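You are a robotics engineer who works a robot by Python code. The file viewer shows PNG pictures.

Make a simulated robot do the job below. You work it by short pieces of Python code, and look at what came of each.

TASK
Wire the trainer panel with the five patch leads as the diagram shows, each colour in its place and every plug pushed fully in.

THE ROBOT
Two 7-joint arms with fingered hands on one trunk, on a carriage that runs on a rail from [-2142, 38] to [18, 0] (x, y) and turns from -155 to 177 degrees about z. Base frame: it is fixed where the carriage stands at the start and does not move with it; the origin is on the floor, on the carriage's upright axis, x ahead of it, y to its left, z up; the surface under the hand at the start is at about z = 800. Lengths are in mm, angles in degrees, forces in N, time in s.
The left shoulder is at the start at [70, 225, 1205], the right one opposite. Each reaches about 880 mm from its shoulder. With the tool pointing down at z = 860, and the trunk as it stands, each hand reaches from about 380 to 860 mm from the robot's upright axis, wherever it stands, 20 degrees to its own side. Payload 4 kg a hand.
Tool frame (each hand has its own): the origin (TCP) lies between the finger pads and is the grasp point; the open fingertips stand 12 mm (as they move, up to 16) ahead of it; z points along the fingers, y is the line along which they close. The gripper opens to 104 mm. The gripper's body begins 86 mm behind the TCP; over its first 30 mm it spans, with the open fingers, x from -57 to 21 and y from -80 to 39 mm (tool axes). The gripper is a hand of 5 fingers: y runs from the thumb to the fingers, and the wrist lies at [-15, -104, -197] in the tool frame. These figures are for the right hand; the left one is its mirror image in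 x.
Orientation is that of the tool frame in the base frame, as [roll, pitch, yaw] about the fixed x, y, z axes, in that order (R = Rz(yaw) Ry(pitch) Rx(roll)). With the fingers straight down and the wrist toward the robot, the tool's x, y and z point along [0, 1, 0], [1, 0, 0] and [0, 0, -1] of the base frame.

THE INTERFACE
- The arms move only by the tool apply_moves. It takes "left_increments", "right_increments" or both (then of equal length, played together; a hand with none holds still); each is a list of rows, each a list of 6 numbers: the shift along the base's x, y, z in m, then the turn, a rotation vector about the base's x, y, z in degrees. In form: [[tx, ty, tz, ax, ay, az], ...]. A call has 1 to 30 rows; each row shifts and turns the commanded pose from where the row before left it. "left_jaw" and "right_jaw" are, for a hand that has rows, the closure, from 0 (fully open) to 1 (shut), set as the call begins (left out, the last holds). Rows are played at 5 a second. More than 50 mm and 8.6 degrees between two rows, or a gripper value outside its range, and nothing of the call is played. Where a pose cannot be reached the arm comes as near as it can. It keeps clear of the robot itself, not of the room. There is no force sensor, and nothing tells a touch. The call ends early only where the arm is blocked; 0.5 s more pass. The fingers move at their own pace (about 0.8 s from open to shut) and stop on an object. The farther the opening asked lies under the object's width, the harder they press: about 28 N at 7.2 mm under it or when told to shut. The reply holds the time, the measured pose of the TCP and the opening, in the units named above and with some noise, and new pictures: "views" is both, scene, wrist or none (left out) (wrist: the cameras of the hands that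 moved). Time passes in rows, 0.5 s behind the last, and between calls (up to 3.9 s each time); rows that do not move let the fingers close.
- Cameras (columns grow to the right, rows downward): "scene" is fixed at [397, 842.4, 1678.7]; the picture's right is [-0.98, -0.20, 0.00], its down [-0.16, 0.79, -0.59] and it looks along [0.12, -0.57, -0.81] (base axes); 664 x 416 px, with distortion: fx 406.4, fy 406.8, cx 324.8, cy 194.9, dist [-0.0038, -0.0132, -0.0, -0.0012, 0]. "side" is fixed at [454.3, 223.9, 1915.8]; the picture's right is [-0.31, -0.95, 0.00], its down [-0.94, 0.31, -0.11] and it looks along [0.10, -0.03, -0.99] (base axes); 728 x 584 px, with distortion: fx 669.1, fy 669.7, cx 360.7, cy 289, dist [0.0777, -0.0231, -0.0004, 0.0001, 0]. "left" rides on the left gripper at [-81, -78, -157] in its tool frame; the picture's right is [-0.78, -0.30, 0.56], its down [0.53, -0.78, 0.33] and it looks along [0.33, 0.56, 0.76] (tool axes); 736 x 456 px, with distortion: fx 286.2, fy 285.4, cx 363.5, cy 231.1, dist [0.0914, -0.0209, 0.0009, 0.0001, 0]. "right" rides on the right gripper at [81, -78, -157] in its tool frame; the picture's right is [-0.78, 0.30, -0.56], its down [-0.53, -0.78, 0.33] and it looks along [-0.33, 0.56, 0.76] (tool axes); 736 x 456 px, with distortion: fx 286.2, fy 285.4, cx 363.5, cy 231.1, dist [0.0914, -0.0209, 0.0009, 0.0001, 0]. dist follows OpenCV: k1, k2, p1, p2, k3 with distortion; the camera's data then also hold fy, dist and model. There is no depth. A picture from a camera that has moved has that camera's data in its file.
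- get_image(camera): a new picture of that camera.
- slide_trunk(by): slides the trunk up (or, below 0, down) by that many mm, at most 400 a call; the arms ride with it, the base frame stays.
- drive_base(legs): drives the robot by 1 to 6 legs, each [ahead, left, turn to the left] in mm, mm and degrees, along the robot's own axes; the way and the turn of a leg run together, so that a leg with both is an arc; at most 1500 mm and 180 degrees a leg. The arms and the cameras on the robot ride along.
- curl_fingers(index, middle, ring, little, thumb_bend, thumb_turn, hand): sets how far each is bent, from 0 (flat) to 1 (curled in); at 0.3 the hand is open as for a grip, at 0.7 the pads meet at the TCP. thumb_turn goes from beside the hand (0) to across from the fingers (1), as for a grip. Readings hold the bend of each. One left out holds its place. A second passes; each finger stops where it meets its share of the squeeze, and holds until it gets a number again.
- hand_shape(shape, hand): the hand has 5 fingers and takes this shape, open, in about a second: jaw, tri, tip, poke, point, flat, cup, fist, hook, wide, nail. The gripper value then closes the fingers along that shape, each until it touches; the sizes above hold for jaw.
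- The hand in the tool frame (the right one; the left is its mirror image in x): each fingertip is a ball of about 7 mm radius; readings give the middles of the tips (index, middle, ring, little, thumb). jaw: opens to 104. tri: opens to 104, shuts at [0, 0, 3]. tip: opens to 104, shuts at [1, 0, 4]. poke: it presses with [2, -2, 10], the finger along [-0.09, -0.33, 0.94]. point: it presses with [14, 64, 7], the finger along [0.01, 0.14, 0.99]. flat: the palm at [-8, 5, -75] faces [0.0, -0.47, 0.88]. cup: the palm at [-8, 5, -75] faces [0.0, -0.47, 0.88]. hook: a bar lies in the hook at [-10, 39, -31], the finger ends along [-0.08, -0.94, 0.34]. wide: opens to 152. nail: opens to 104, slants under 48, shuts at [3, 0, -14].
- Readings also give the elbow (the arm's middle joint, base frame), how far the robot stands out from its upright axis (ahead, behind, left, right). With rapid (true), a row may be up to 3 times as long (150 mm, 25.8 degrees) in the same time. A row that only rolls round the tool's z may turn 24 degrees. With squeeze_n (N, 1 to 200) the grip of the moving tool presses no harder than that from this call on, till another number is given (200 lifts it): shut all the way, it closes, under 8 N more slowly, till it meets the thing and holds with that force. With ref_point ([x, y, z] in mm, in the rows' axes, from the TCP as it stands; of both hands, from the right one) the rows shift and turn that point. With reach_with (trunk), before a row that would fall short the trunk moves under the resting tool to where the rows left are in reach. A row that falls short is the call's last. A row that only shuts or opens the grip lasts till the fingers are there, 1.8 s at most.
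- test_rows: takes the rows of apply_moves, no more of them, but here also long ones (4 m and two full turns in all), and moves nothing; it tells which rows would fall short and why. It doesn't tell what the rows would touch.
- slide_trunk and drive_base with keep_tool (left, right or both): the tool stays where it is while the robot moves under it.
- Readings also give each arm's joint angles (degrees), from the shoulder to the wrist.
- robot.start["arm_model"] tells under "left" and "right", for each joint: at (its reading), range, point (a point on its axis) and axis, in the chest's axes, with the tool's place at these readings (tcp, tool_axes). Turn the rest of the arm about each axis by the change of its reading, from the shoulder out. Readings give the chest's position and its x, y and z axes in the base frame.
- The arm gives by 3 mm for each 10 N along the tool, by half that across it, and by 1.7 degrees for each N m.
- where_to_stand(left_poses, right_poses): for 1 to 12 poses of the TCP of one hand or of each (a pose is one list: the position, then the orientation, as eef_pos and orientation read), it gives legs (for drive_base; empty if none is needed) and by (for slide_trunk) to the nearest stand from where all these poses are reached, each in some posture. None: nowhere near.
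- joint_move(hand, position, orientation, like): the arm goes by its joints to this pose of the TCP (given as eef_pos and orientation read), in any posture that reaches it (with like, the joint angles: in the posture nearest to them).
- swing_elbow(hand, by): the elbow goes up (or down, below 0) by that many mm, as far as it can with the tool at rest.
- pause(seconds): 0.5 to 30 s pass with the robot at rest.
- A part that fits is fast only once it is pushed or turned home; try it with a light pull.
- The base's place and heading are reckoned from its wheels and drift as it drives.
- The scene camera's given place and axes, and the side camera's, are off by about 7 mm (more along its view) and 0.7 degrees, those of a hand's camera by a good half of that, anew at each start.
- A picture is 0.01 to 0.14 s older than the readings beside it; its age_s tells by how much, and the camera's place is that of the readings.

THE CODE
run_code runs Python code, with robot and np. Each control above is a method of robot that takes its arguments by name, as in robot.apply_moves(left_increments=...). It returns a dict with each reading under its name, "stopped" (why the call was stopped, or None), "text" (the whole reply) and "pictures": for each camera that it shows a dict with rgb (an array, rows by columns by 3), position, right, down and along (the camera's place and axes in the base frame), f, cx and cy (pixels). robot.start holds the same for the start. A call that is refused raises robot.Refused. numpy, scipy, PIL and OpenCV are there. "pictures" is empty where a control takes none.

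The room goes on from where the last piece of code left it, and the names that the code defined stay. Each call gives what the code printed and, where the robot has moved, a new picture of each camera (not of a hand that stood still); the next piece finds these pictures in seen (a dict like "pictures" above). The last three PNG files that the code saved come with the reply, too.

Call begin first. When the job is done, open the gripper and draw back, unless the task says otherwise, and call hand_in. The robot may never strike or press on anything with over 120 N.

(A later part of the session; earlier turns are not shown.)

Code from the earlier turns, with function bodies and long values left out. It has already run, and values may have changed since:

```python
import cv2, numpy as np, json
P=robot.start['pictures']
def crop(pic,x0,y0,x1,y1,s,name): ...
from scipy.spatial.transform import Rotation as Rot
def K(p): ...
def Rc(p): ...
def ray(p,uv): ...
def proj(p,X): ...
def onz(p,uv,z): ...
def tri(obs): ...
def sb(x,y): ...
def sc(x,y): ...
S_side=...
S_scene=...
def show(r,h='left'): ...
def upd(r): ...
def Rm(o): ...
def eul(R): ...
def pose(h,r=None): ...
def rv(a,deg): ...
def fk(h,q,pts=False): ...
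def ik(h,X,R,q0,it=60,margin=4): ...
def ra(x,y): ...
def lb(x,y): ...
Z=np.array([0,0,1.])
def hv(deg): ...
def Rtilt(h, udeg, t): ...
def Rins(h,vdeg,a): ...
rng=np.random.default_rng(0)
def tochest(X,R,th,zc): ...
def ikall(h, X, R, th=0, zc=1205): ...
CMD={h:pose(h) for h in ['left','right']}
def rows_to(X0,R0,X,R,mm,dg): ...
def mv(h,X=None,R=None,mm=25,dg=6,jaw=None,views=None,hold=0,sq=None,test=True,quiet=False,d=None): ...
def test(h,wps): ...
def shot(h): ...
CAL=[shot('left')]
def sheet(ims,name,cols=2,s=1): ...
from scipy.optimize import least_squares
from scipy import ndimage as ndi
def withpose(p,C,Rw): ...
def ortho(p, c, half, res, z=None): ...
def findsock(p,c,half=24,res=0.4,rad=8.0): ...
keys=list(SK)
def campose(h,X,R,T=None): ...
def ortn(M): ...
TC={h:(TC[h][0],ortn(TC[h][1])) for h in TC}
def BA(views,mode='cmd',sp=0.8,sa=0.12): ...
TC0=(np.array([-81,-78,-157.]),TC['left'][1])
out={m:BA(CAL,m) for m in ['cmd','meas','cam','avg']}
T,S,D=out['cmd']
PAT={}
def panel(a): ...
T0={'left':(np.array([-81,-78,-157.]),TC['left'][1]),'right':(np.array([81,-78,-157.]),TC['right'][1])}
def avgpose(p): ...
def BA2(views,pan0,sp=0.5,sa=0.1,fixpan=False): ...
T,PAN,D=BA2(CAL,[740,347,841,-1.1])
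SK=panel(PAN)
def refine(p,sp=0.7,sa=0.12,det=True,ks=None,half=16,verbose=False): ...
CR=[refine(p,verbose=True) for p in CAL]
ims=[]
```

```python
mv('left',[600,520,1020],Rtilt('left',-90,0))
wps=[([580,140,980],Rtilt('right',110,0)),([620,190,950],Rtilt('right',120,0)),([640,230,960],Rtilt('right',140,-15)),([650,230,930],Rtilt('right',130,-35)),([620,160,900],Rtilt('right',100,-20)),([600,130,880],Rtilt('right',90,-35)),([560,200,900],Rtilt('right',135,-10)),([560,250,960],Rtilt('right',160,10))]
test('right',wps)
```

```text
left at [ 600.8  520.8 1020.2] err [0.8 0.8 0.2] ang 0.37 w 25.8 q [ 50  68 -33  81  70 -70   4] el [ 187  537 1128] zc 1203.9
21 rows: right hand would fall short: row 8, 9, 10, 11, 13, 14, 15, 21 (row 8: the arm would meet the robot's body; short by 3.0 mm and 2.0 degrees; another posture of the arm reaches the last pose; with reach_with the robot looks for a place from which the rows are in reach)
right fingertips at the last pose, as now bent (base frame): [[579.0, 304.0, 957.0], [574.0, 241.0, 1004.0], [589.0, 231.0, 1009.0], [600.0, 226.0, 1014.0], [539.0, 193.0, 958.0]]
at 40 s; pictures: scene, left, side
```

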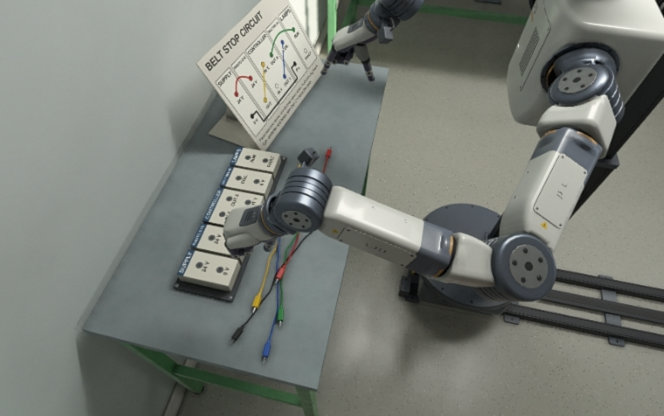

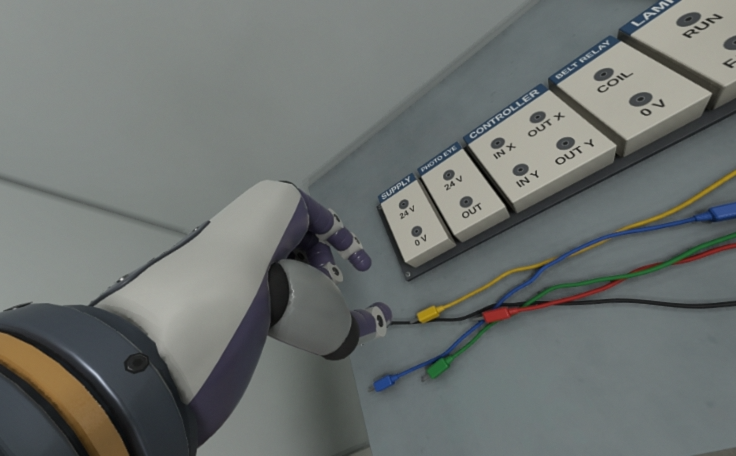

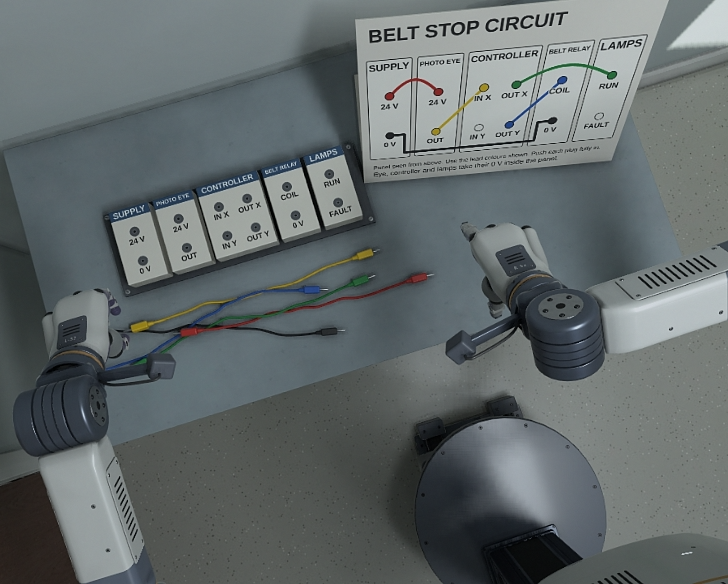

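```python
def ok(h,X,R):
    rows=rows_to(*CMD[h],X,R,40,10)
    t=robot.test_rows(**{h+'_increments':[[float(v) for v in r_] for r_ in rows]})
    g=t['text'].startswith('every row')
    if not g: print('  not ok:',np.array(X),t['text'].split('\n')[0][:260])
    return g
CALR=[]
wps=[([580,140,980],Rtilt('right',110,0)),([620,190,950],Rtilt('right',120,0)),([630,200,960],Rtilt('right',135,10)),([650,170,930],Rtilt('right',125,-25)),([620,130,900],Rtilt('right',100,-20)),([600,100,880],Rtilt('right',90,-30)),([580,140,890],Rtilt('right',125,-5)),([560,180,960],Rtilt('right',110,25))]
for X,R in wps:
    if ok('right',X,R):
        mv('right',X,R,hold=4,jaw=0.75); CALR.append(shot('right'))
sheet(CALR[:4],'a.png'); sheet(CALR[4:],'b.png')
```

```text
right at [580.4 139.9 978.2] err [ 0.4 -0.1 -1.8] ang 0.2 w 24.9 q [  91    2  -96   82 -122   68 -112] el [ 410 -218 1207] zc 1203.9
right at [619.8 189.5 949.7] err [-0.2 -0.5 -0.3] ang 0.22 w 25.3 q [  85   -6  -93   62 -120   58 -132] el [ 406 -170 1174] zc 1205.0
right at [628.2 200.3 959. ] err [-1.8  0.3 -1. ] ang 0.32 w 25.3 q [  81   -6  -86   52 -100   51 -164] el [ 402 -169 1162] zc 1209.6
right at [648.9 167.4 930. ] err [-1.1 -2.6  0. ] ang 0.34 w 25.3 q [  82  -14  -97   53 -136   65 -142] el [ 390 -122 1166] zc 1212.9
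right at [619.5 129.5 899.5] err [-0.5 -0.5 -0.5] ang 0.23 w 25.3 q [  80  -13  -97   58 -138   81 -118] el [ 392 -129 1143] zc 1203.1
right at [599.5  99.9 878.9] err [-0.5 -0.1 -1.1] ang 0.36 w 25.3 q [  76  -17 -100   53 -141   93 -114] el [ 381 -105 1125] zc 1204.2
right at [580.9 140.5 889.2] err [ 0.9  0.5 -0.8] ang 0.36 w 25.3 q [  75    3  -91   79 -134   62 -132] el [ 400 -221 1114] zc 1203.7
right at [559.8 178.3 957.4] err [-0.2 -1.7 -2.6] ang 0.22 w 25.3 q [  71    8  -78   85 -130   58 -112] el [ 391 -252 1098] zc 1203.7
at 56 s; pictures: scene, right, side, a.png, b.png
```

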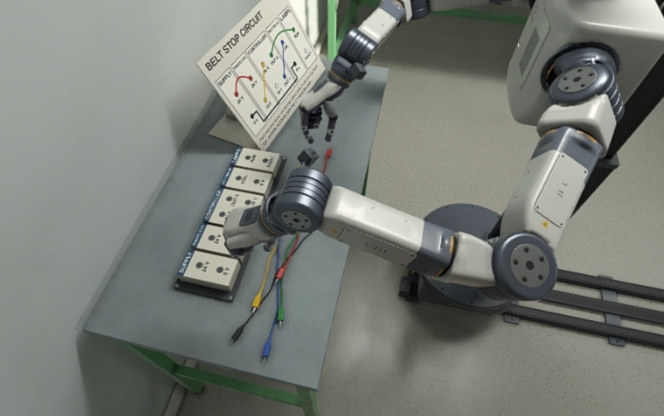

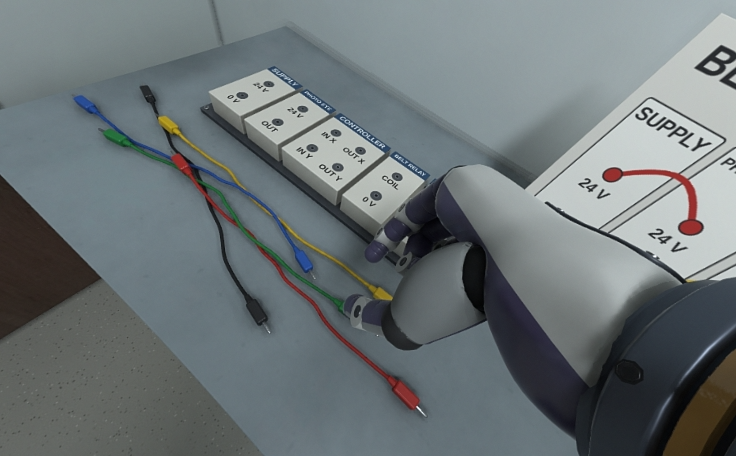

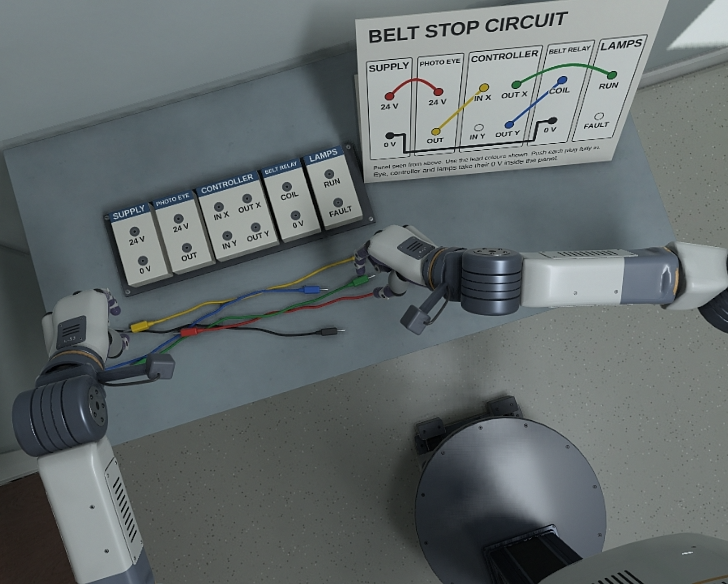

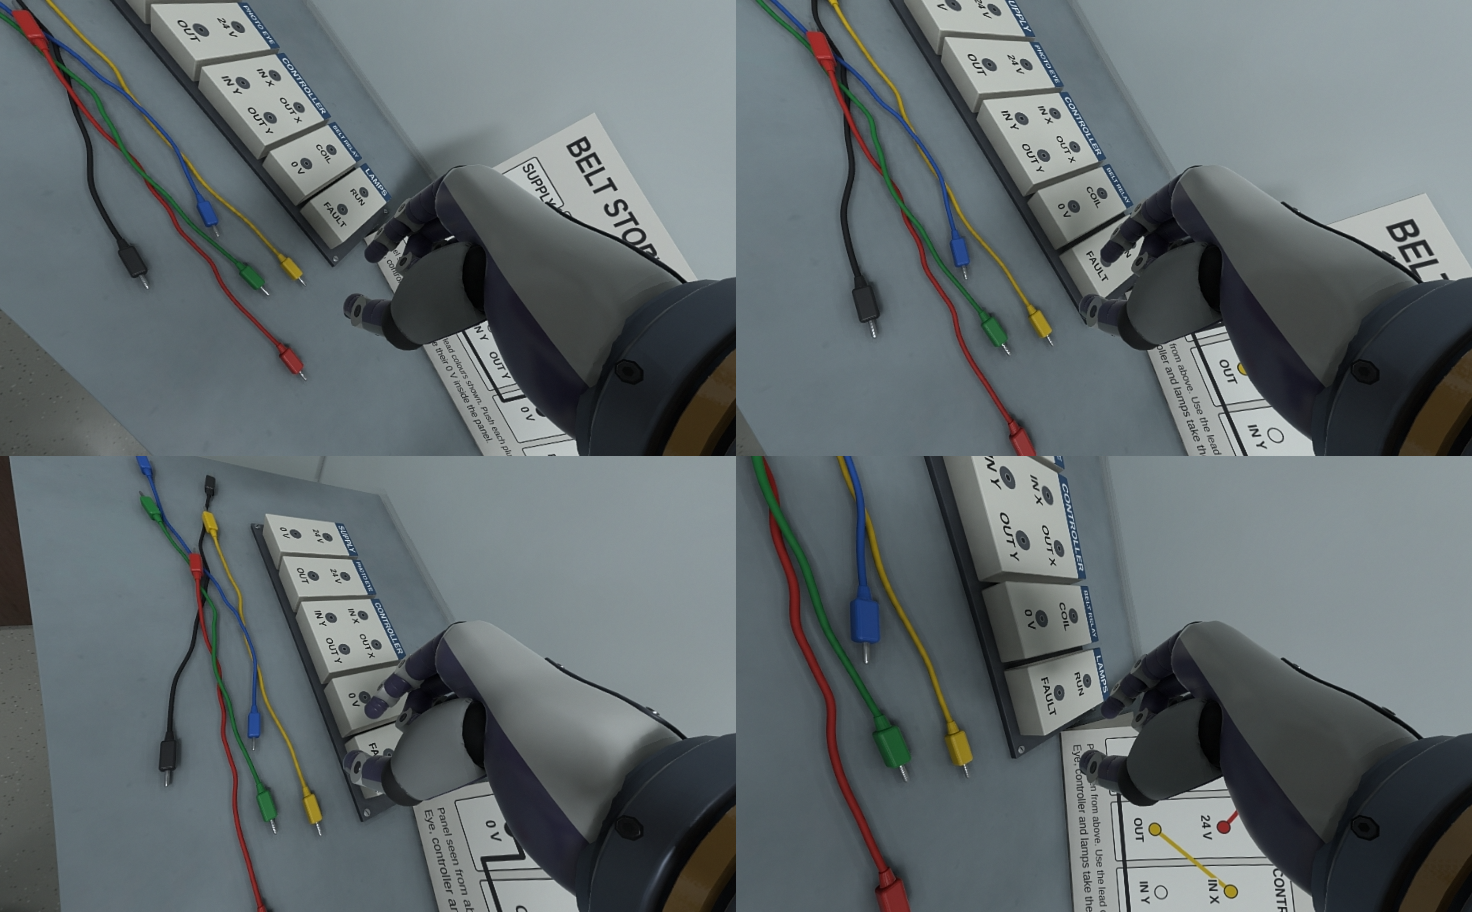

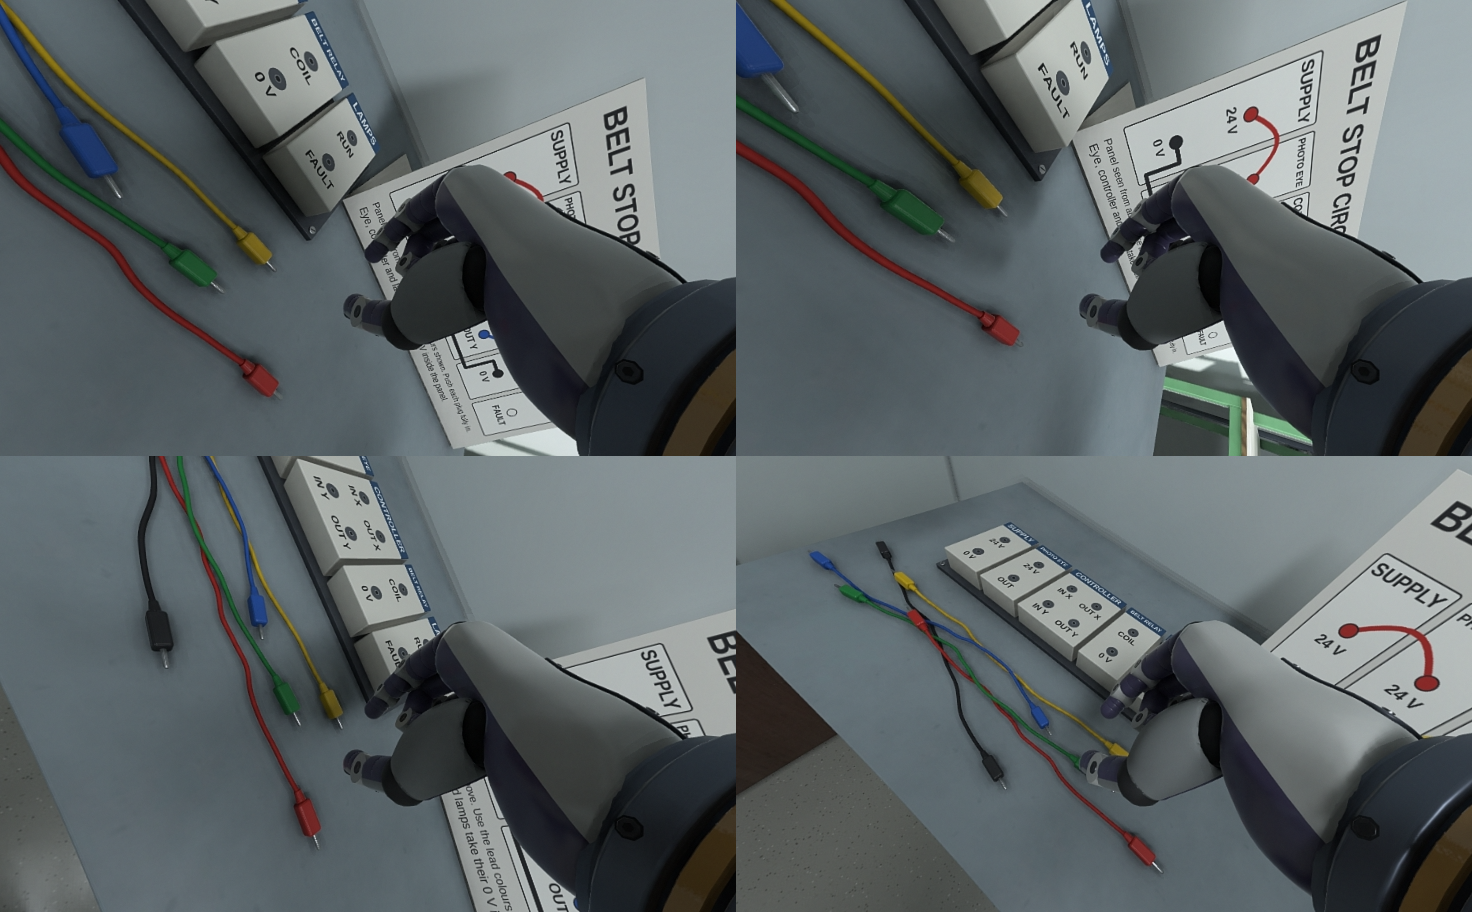

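```python
TC['right']=T0['right']
for p in CALR: refine(p,half=26)
print([len(p['obs']) for p in CALR])
T,pn,D=BA2(CALR,PAN); 
T,pn,D=BA2(CALR,PAN,fixpan=True); TC['right']=T
CRR=[refine(p,verbose=True) for p in CALR]
def zoom(p,X,half=40,s=6):
    uv=proj(p,X)[0]; x0,y0=int(round(uv[0]))-half,int(round(uv[1]))-half
    im=cv2.copyMakeBorder(p['rgb'],400,400,400,400,cv2.BORDER_CONSTANT)
    x0=int(np.clip(x0,-400,p['rgb'].shape[1]+400-2*half));y0=int(np.clip(y0,-400,p['rgb'].shape[0]+400-2*half))
    c=cv2.resize(im[y0+400:y0+400+2*half,x0+400:x0+400+2*half],None,fx=s,fy=s,interpolation=cv2.INTER_CUBIC)
    return c,(x0,y0,s)
sheet([zoom(CRR[4],[593,266,806],55,5)[0],zoom(CRR[5],[582,183,806],55,5)[0],zoom(CRR[3],[593,266,806],55,5)[0],zoom(CRR[6],[518,258,806],55,5)[0]],'a.png')
sheet([ortho(CR[1],[590,430,805],(50,150),0.25)[0],ortho(CRR[1],[590,430,805],(50,150),0.25)[0]],'b.png',1)
```

```text
[10, 9, 8, 8, 4, 2, 6, 10]
cost 12.2 172 cam [  81.4  -84.3 -153.2] [0.11, -0.07, -0.4] panel [738.27, 347.0, 842.51, -0.92] sd [0.87, 0.94, 0.76, 0.1, 0.07, 0.11, 0.9, 0.79, 0.76, 0.15] Drms [0.37, 0.24, 0.17, 0.05, 0.03, 0.05]
cost 13.3 172 cam [  81.5  -83.7 -153.1] [0.08, -0.05, -0.36] panel [738.93, 347.13, 842.36, -0.97] sd [0.76, 0.75, 0.63, 0.08, 0.07, 0.09, 0.71, 0.61, 0.61, 0.12] Drms [0.39, 0.27, 0.18, 0.05, 0.03, 0.05]
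refine right 10 socks; X [581.3 140.8 979.2] X-cmd [ 1.3  0.8 -0.8] d [1.25, 0.75, -0.25, -0.05, -0.03, 0.03] rms px 0.04
refine right 9 socks; X [619.5 189.8 950.1] X-cmd [-0.5 -0.2  0.1] d [0.27, -0.0, -0.15, 0.06, 0.0, -0.01] rms px 0.04
refine right 8 socks; X [630.2 199.6 959.9] X-cmd [ 0.2 -0.4 -0.1] d [1.35, -0.46, -0.05, -0.06, -0.04, -0.12] rms px 0.03
refine right 8 socks; X [650.8 168.8 929.4] X-cmd [ 0.8 -1.2 -0.6] d [1.53, 0.04, -0.96, -0.01, -0.02, -0.08] rms px 0.04
refine right 4 socks; X [620.3 129.9 899.9] X-cmd [ 0.3 -0.1 -0.1] d [0.44, 0.13, -0.6, -0.05, 0.07, -0.02] rms px 0.05
refine right 2 socks; X [599.3 100.3 879.1] X-cmd [-0.7  0.3 -0.9] d [0.2, 0.34, -0.07, 0.0, 0.03, 0.02] rms px 0.03
refine right 6 socks; X [580.6 139.8 889.9] X-cmd [ 0.6 -0.2 -0.1] d [0.41, 0.17, -0.28, 0.0, -0.01, -0.06] rms px 0.04
refine right 10 socks; X [560.3 179.2 958.6] X-cmd [ 0.3 -0.8 -1.4] d [0.53, 0.06, -0.29, -0.07, -0.0, 0.01] rms px 0.04
at 56 s; pictures: a.png, b.png
```

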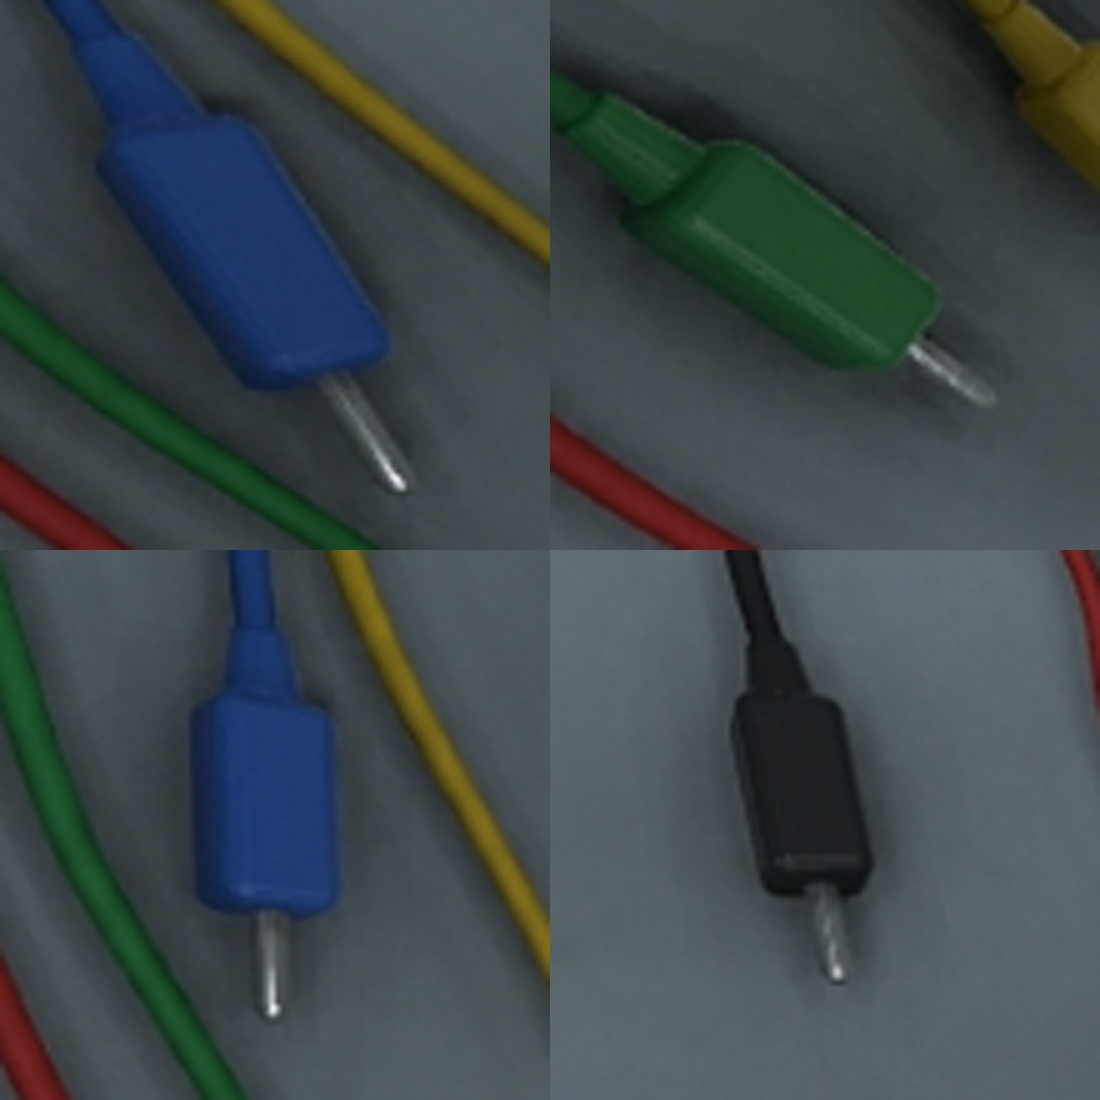

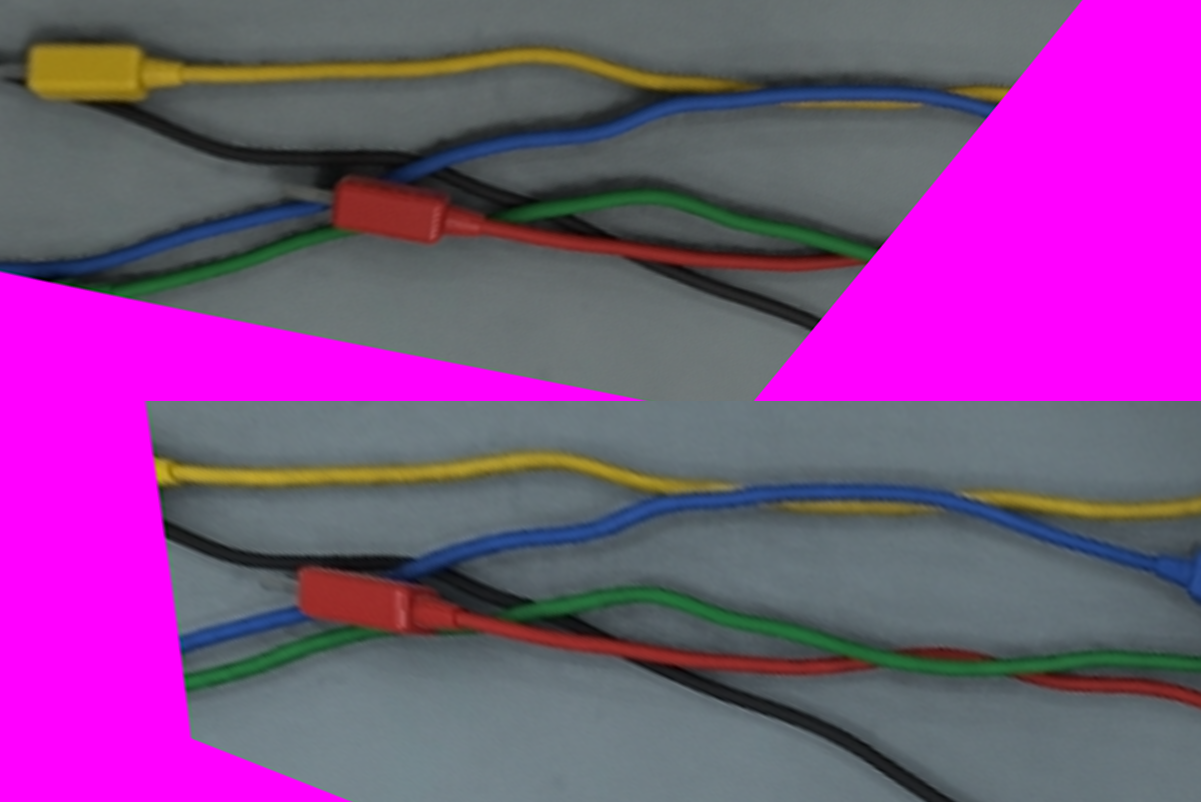

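```python
DIM=dict(L=25.,W=12.5,H=9.5,r=2.,Lp=13.5,rp=2.,Lc=9.,rc0=4.,rc1=2.8)
def sdf_body(Q,D):
    q=np.abs(Q)-(np.array([D['L'],D['W'],D['H']])/2-D['r'])
    return np.linalg.norm(np.maximum(q,0),axis=-1)+np.minimum(q.max(-1),0)-D['r']
def sdf_pin(Q,D):
    t=np.clip(Q[...,0],0,D['L']/2+D['Lp']-D['rp']); return np.sqrt((Q[...,0]-t)**2+Q[...,1]**2+Q[...,2]**2)-D['rp']
def sdf_cone(Q,D):
    s=-Q[...,0]-D['L']/2; rad=D['rc0']+(D['rc1']-D['rc0'])*np.clip(s/D['Lc'],0,1)
    return np.maximum(np.hypot(Q[...,1],Q[...,2])-rad,np.maximum(-s-1,s-D['Lc']-6))
def rays(p,uv):
    n=cv2.undistortPointsIter(np.asarray(uv,float).reshape(-1,1,2),K(p),np.array(p['dist'],float),None,None,(3,50,1e-9))[:,0]
    d=np.c_[n,np.ones(len(n))]@Rc(p); return d/np.linalg.norm(d,axis=1,keepdims=True)
def raymin(o,d,c,Rp,fn,D,span=28):
    ol=(o-c)@Rp; dl=d@Rp; t0=-(dl@ol); lo=t0-span; hi=t0+span
    for _ in range(26):
        a=hi-(hi-lo)*.618; b=lo+(hi-lo)*.618
        fa=fn(ol+dl*a[:,None],D); fb=fn(ol+dl*b[:,None],D); m=fa<fb
        hi=np.where(m,b,hi); lo=np.where(m,lo,a)
    return fn(ol+dl*((lo+hi)/2)[:,None],D)
_sp=rng.normal(size=(600,3)); _sp/=np.linalg.norm(_sp,axis=1,keepdims=True)
def hull(p,pts,step=1.0):
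    uv=proj(p,pts); H=cv2.convexHull(uv.astype(np.float32),returnPoints=False)[:,0]; H=uv[H]; H=np.vstack([H,H[:1]])
    s=np.r_[0,np.cumsum(np.linalg.norm(np.diff(H,axis=0),axis=1))]; t=np.arange(0,s[-1],step)
    f=lambda t:np.c_[np.interp(t%s[-1],s,H[:,0]),np.interp(t%s[-1],s,H[:,1])]
    Q=f(t); T=f(t+.7)-f(t-.7); N=np.c_[T[:,1],-T[:,0]]; N/=np.linalg.norm(N,axis=1,keepdims=True)
    if ((Q-Q.mean(0))*N).sum()<0: N=-N
    return Q,N
def bodypts(c,Rp,D):
    h_=np.array([D['L'],D['W'],D['H']])/2-D['r']; return c+(np.sign(_sp)*h_+_sp*D['r'])@Rp.T
def pinpts(c,Rp,D):
    a=_sp*D['rp']+[D['L']/2+D['Lp']-D['rp'],0,0]; b=_sp[:100]*[0,1,1]; b=b/np.linalg.norm(b,axis=1,keepdims=True)*D['rp']+[D['L']/2,0,0]
    return c+np.vstack([a,b])@Rp.T
def chroma(rgb,col):
    f=rgb.astype(float); R_,G_,B_=f[...,0],f[...,1],f[...,2]
    return {'r':R_-(G_+B_)/2,'g':G_-(R_+B_)/2,'b':B_-(R_+G_)/2,'y':(R_+G_)/2-B_,'k':-(R_+G_+B_)/3}[col]
def edges(p,c,Rp,col,D,rng_=3.,occ=None):
    Q,N=hull(p,bodypts(c,Rp,D)); o=p['position']; d=rays(p,Q)
    keep=(raymin(o,d,c,Rp,sdf_cone,D)>1.3)&(raymin(o,d,c,Rp,sdf_pin,D)>1.0)
    if occ is not None: keep&=~occ(p,d)
    Q,N=Q[keep],N[keep]; F=chroma(p['rgb'],col); s=np.arange(-rng_-1.5,rng_+1.51,.25); out=[]
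    for q,n in zip(Q,N):
        v=ndi.map_coordinates(F,[q[1]+n[1]*s,q[0]+n[0]*s],order=1,mode='nearest')
        g=v[:-8]-v[8:]; k=int(np.argmax(g))
        if k<2 or k>len(g)-3 or g[k]<(8 if col!='k' else 10): continue
        w=np.clip(g-0.6*g[k],0,None); w[np.abs(np.arange(len(g))-k)>6]=0
        out.append(q+n*((w*s[4:-4]).sum()/w.sum()))
    return np.array(out).reshape(-1,2)
def Rflat(udeg): u=hv(udeg); return np.column_stack([u,np.cross(Z,u),Z])
def fitplug(views,c,Rp,col,D=None,dims=False,sig=(5,5,5,15,15,15),rngs=(5,3,2,2),occ=None,verbose=True):
    D=dict(D or DIM); c0=np.array(c,float); R0=Rp; a=np.zeros(6+(4 if dims else 0)); D0=dict(D)
    def un(a):
        Dd=dict(D0)
        if dims:
            for i,k in enumerate('LWHr'): Dd[k]=D0[k]+a[6+i]
        return c0+a[:3],R0@Rot.from_rotvec(a[3:6],degrees=True).as_matrix(),Dd
    for rg in rngs:
        c,Rp,D=un(a); E=[edges(p,c,Rp,col,D,rg,occ) for p in views]; RS=[(p['position'],rays(p,e),np.linalg.norm(p['position']-c)/p['f']) for p,e in zip(views,E) if len(e)]
        def res(a):
            c,Rp,D=un(a); return np.concatenate([raymin(o,d,c,Rp,sdf_body,D)/(0.3*m) for o,d,m in RS]+[a[:6]/np.array(sig),a[6:]/3])
        f=least_squares(res,a,loss='cauchy',f_scale=1.5,diff_step=None,jac=lambda a:np.array([(res(a+e*.02)-res(a-e*.02))/.04 for e in np.eye(len(a))]).T,max_nfev=15); a=f.x
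    c,Rp,D=un(a)
    if verbose: print(col,'c',c,'head %.1f pitch %.1f roll %.1f'%(np.degrees(np.arctan2(Rp[1,0],Rp[0,0])),np.degrees(np.arcsin(Rp[2,0])),np.degrees(np.arcsin(Rp[2,1]))),'n',[len(e) for e in E],'mad px %.2f'%(np.median(np.abs(f.fun))*.3),{k:round(D[k],2) for k in 'LWHr'} if dims else '')
    return c,Rp,D,E
def overlay(p,c,Rp,D=None,E=None,half=None,size=400,extra=None):
    D=D or DIM; half=half or int(max(16,34*p['f']/max(30,((c-p['position'])@Rc(p)[2])))); s=size/(2*half)
    im,(x0,y0,s)=zoom(p,c+Rp[:,0]*3,half,s); im=np.ascontiguousarray(im)
    g=np.clip(255*(im/255.)**0.7,0,255).astype(np.uint8)
    tf=lambda Q:((np.asarray(Q)-[x0,y0]+.5)*s-.5)
    for pts in (bodypts(c,Rp,D),pinpts(c,Rp,D)):
        for q in tf(hull(p,pts,max(1.,7/s))[0]): cv2.circle(g,(int(round(q[0])),int(round(q[1]))),1,(255,255,255),-1)
    if E is not None:
        for q in tf(E): cv2.circle(g,(int(round(q[0])),int(round(q[1]))),1,(255,0,255),-1)
    if extra is not None:
        for q in tf(proj(p,extra)): cv2.drawMarker(g,(int(round(q[0])),int(round(q[1]))),(0,255,255),cv2.MARKER_CROSS,9,1)
    return g
V=[CR[0],CR[4],CR[5],CRR[1],CRR[3],CRR[4],CRR[6]]
c,Rp,D,E=fitplug(V,[593,269,806],Rflat(-104),'b',dims=True,rngs=(8,5,3,2,2))
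sheet([overlay(p,c,Rp,D,e,size=360) for p,e in zip(V,E)],'a.png',4)
V=[CR[5],CRR[1],CRR[3],CRR[4],CRR[5],CRR[6]]
c,Rp,D,E=fitplug(V,[582,185,806],Rflat(-86),'g',dims=True,rngs=(8,5,3,2,2))
sheet([overlay(p,c,Rp,D,e,size=360) for p,e in zip(V,E)],'b.png',4)
c,Rp,D,E=fitplug(V,[622,164,806],Rflat(-90),'y',dims=True,rngs=(8,5,3,2,2))
```

```text
b c [592.4 268.5 806.3] head -106.0 pitch -1.2 roll -0.3 n [85, 91, 68, 59, 97, 130, 66] mad px 0.11 {'L': np.float64(26.01), 'W': np.float64(11.08), 'H': np.float64(12.72), 'r': np.float64(2.35)}
g c [582.1 186.3 804.7] head -88.0 pitch 1.5 roll 7.1 n [76, 62, 91, 94, 124, 69] mad px 0.19 {'L': np.float64(26.57), 'W': np.float64(12.02), 'H': np.float64(12.78), 'r': np.float64(2.77)}
y c [622.7 165.1 804.3] head -91.9 pitch 4.2 roll 11.0 n [69, 57, 74, 75, 95, 62] mad px 0.14 {'L': np.float64(26.32), 'W': np.float64(12.36), 'H': np.float64(13.17), 'r': np.float64(3.04)}
at 56 s; pictures: a.png, b.png
```

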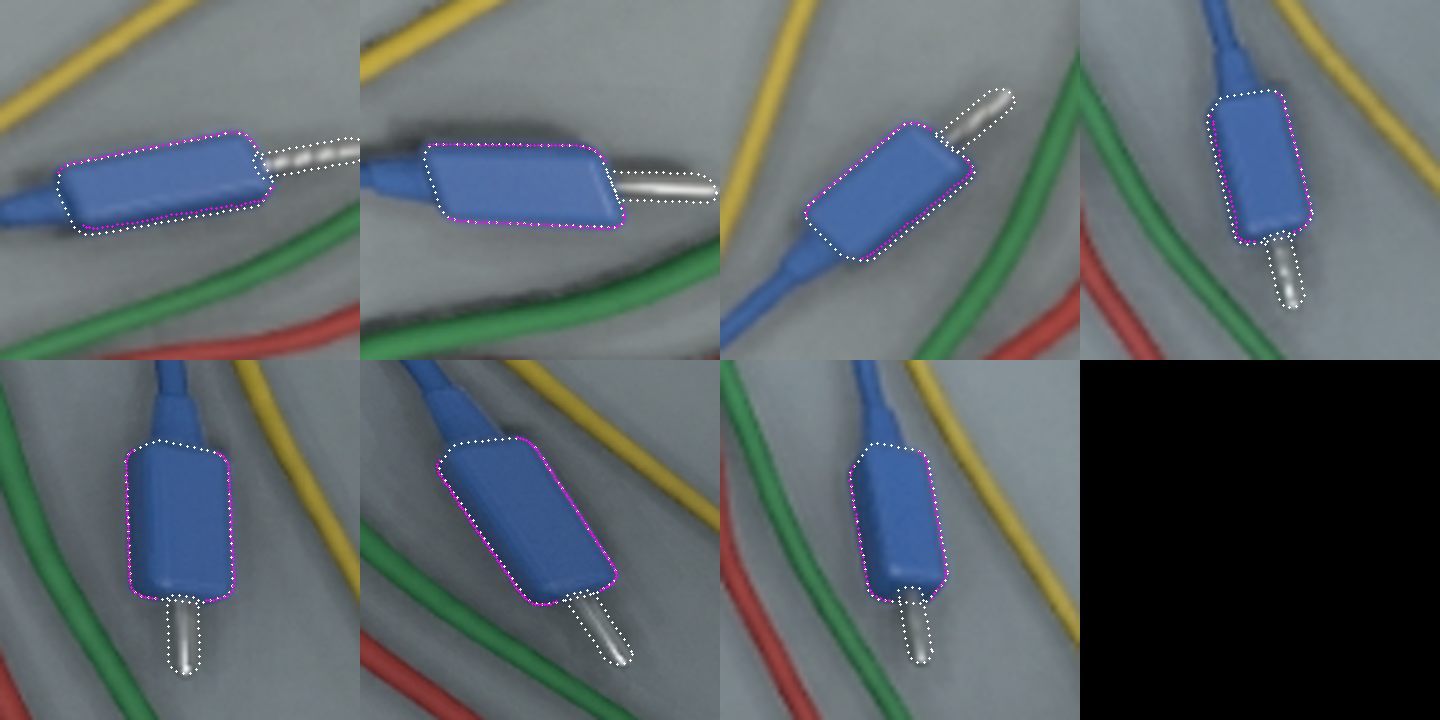

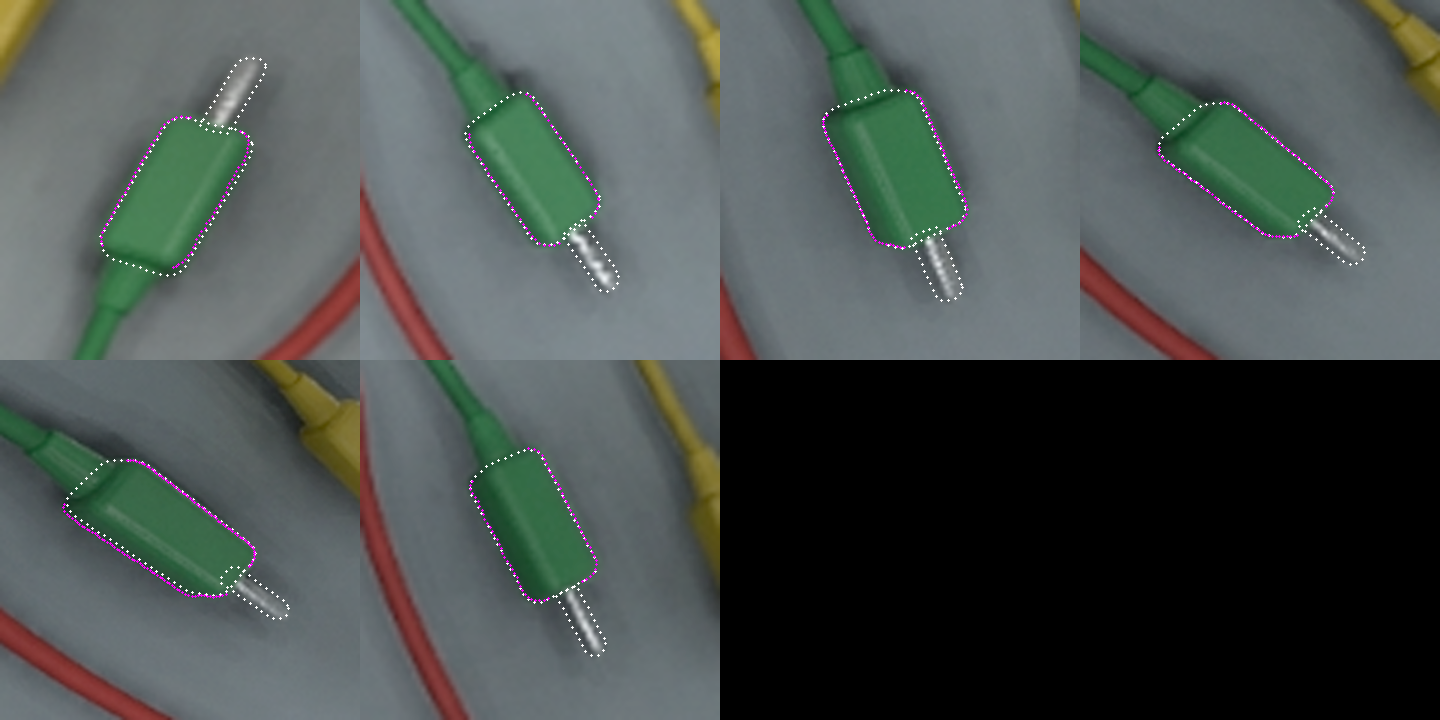

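```python
DIM=dict(L=26.,W=12.,H=12.,r=2.,Lp=13.,rp=1.9,Lc=9.,rc0=4.,rc1=2.8)
def plane_view(p,o,ex,ey,hx,hy,res):
    gx=np.arange(hx[0],hx[1]+1e-6,res);gy=np.arange(hy[0],hy[1]+1e-6,res)
    A,B=np.meshgrid(gx,gy); X=o+A[...,None]*ex+B[...,None]*ey
    uv=proj(p,X.reshape(-1,3)).reshape(A.shape+(2,)).astype(np.float32)
    im=cv2.remap(p['rgb'],uv[...,0],uv[...,1],cv2.INTER_CUBIC,borderValue=(255,0,255)); im=np.clip(255*(im/255.)**0.6,0,255).astype(np.uint8)
    for v in np.arange(np.ceil(hx[0]/20)*20,hx[1],20): cv2.line(im,(int((v-hx[0])/res),0),(int((v-hx[0])/res),im.shape[0]),(255,255,0) if v==0 else (0,160,160),1)
    for v in np.arange(np.ceil(hy[0]/20)*20,hy[1],20): cv2.line(im,(0,int((v-hy[0])/res)),(im.shape[1],int((v-hy[0])/res)),(255,255,0) if v==0 else (0,160,160),1)
    return im
X,R=[580,120,960],Rtilt('right',110,35)
if ok('right',X,R): mv('right',X,R,hold=2)
ims=[];HV=[]
for X,R in [([560,370,960],Rtilt('left',-150,0)),([570,370,960],Rtilt('left',-100,-15))]:
    if ok('left',X,R):
        mv('left',X,R,hold=4,jaw=0.87); p=refine(shot('right'),verbose=True); HV.append((p,np.array(X,float),R))
        print('cam in tool',R.T@(p['position']-X))
p,X,R=HV[0]; ims.append(plane_view(p,X+R@[0,20,0],R[:,0],R[:,2],(-60,80),(-130,30),0.25))
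p,X,R=HV[1]; ims.append(plane_view(p,X,R[:,1],R[:,2],(-80,60),(-130,30),0.25))
sheet(ims,'a.png'); sheet([HV[0][0],HV[1][0]],'b.png')
```

```text
right at [578.  119.7 959.8] err [-2.  -0.3 -0.2] ang 0.14 w 25.3 q [  67   19  -74   88 -120   48 -120] el [ 375 -316 1081] zc 1203.7
left at [560.9 370.6 958.3] err [ 0.9  0.6 -1.7] ang 0.25 w 12.8 q [ 46  60 -34  84  95 -78 -48] el [ 214  512 1092] zc 1203.7
refine right 10 socks; X [580.4 118.9 959.7] X-cmd [ 0.4 -1.1 -0.3] d [0.89, -0.99, -0.11, -0.13, -0.01, -0.0] rms px 0.03
cam in tool [-193.8  233.8 -171.9]
left at [570.  369.5 960.5] err [ 0.  -0.5  0.5] ang 0.22 w 12.8 q [ 43  62 -40 109  46 -74  22] el [ 197  523 1091] zc 1204.1
refine right 10 socks; X [580.5 118.8 959.7] X-cmd [ 0.5 -1.2 -0.3] d [0.94, -1.04, -0.11, -0.14, -0.02, -0.0] rms px 0.03
cam in tool [-250.5   -8.  -245.1]
at 63 s; pictures: scene, right, left, side, a.png, b.png
```

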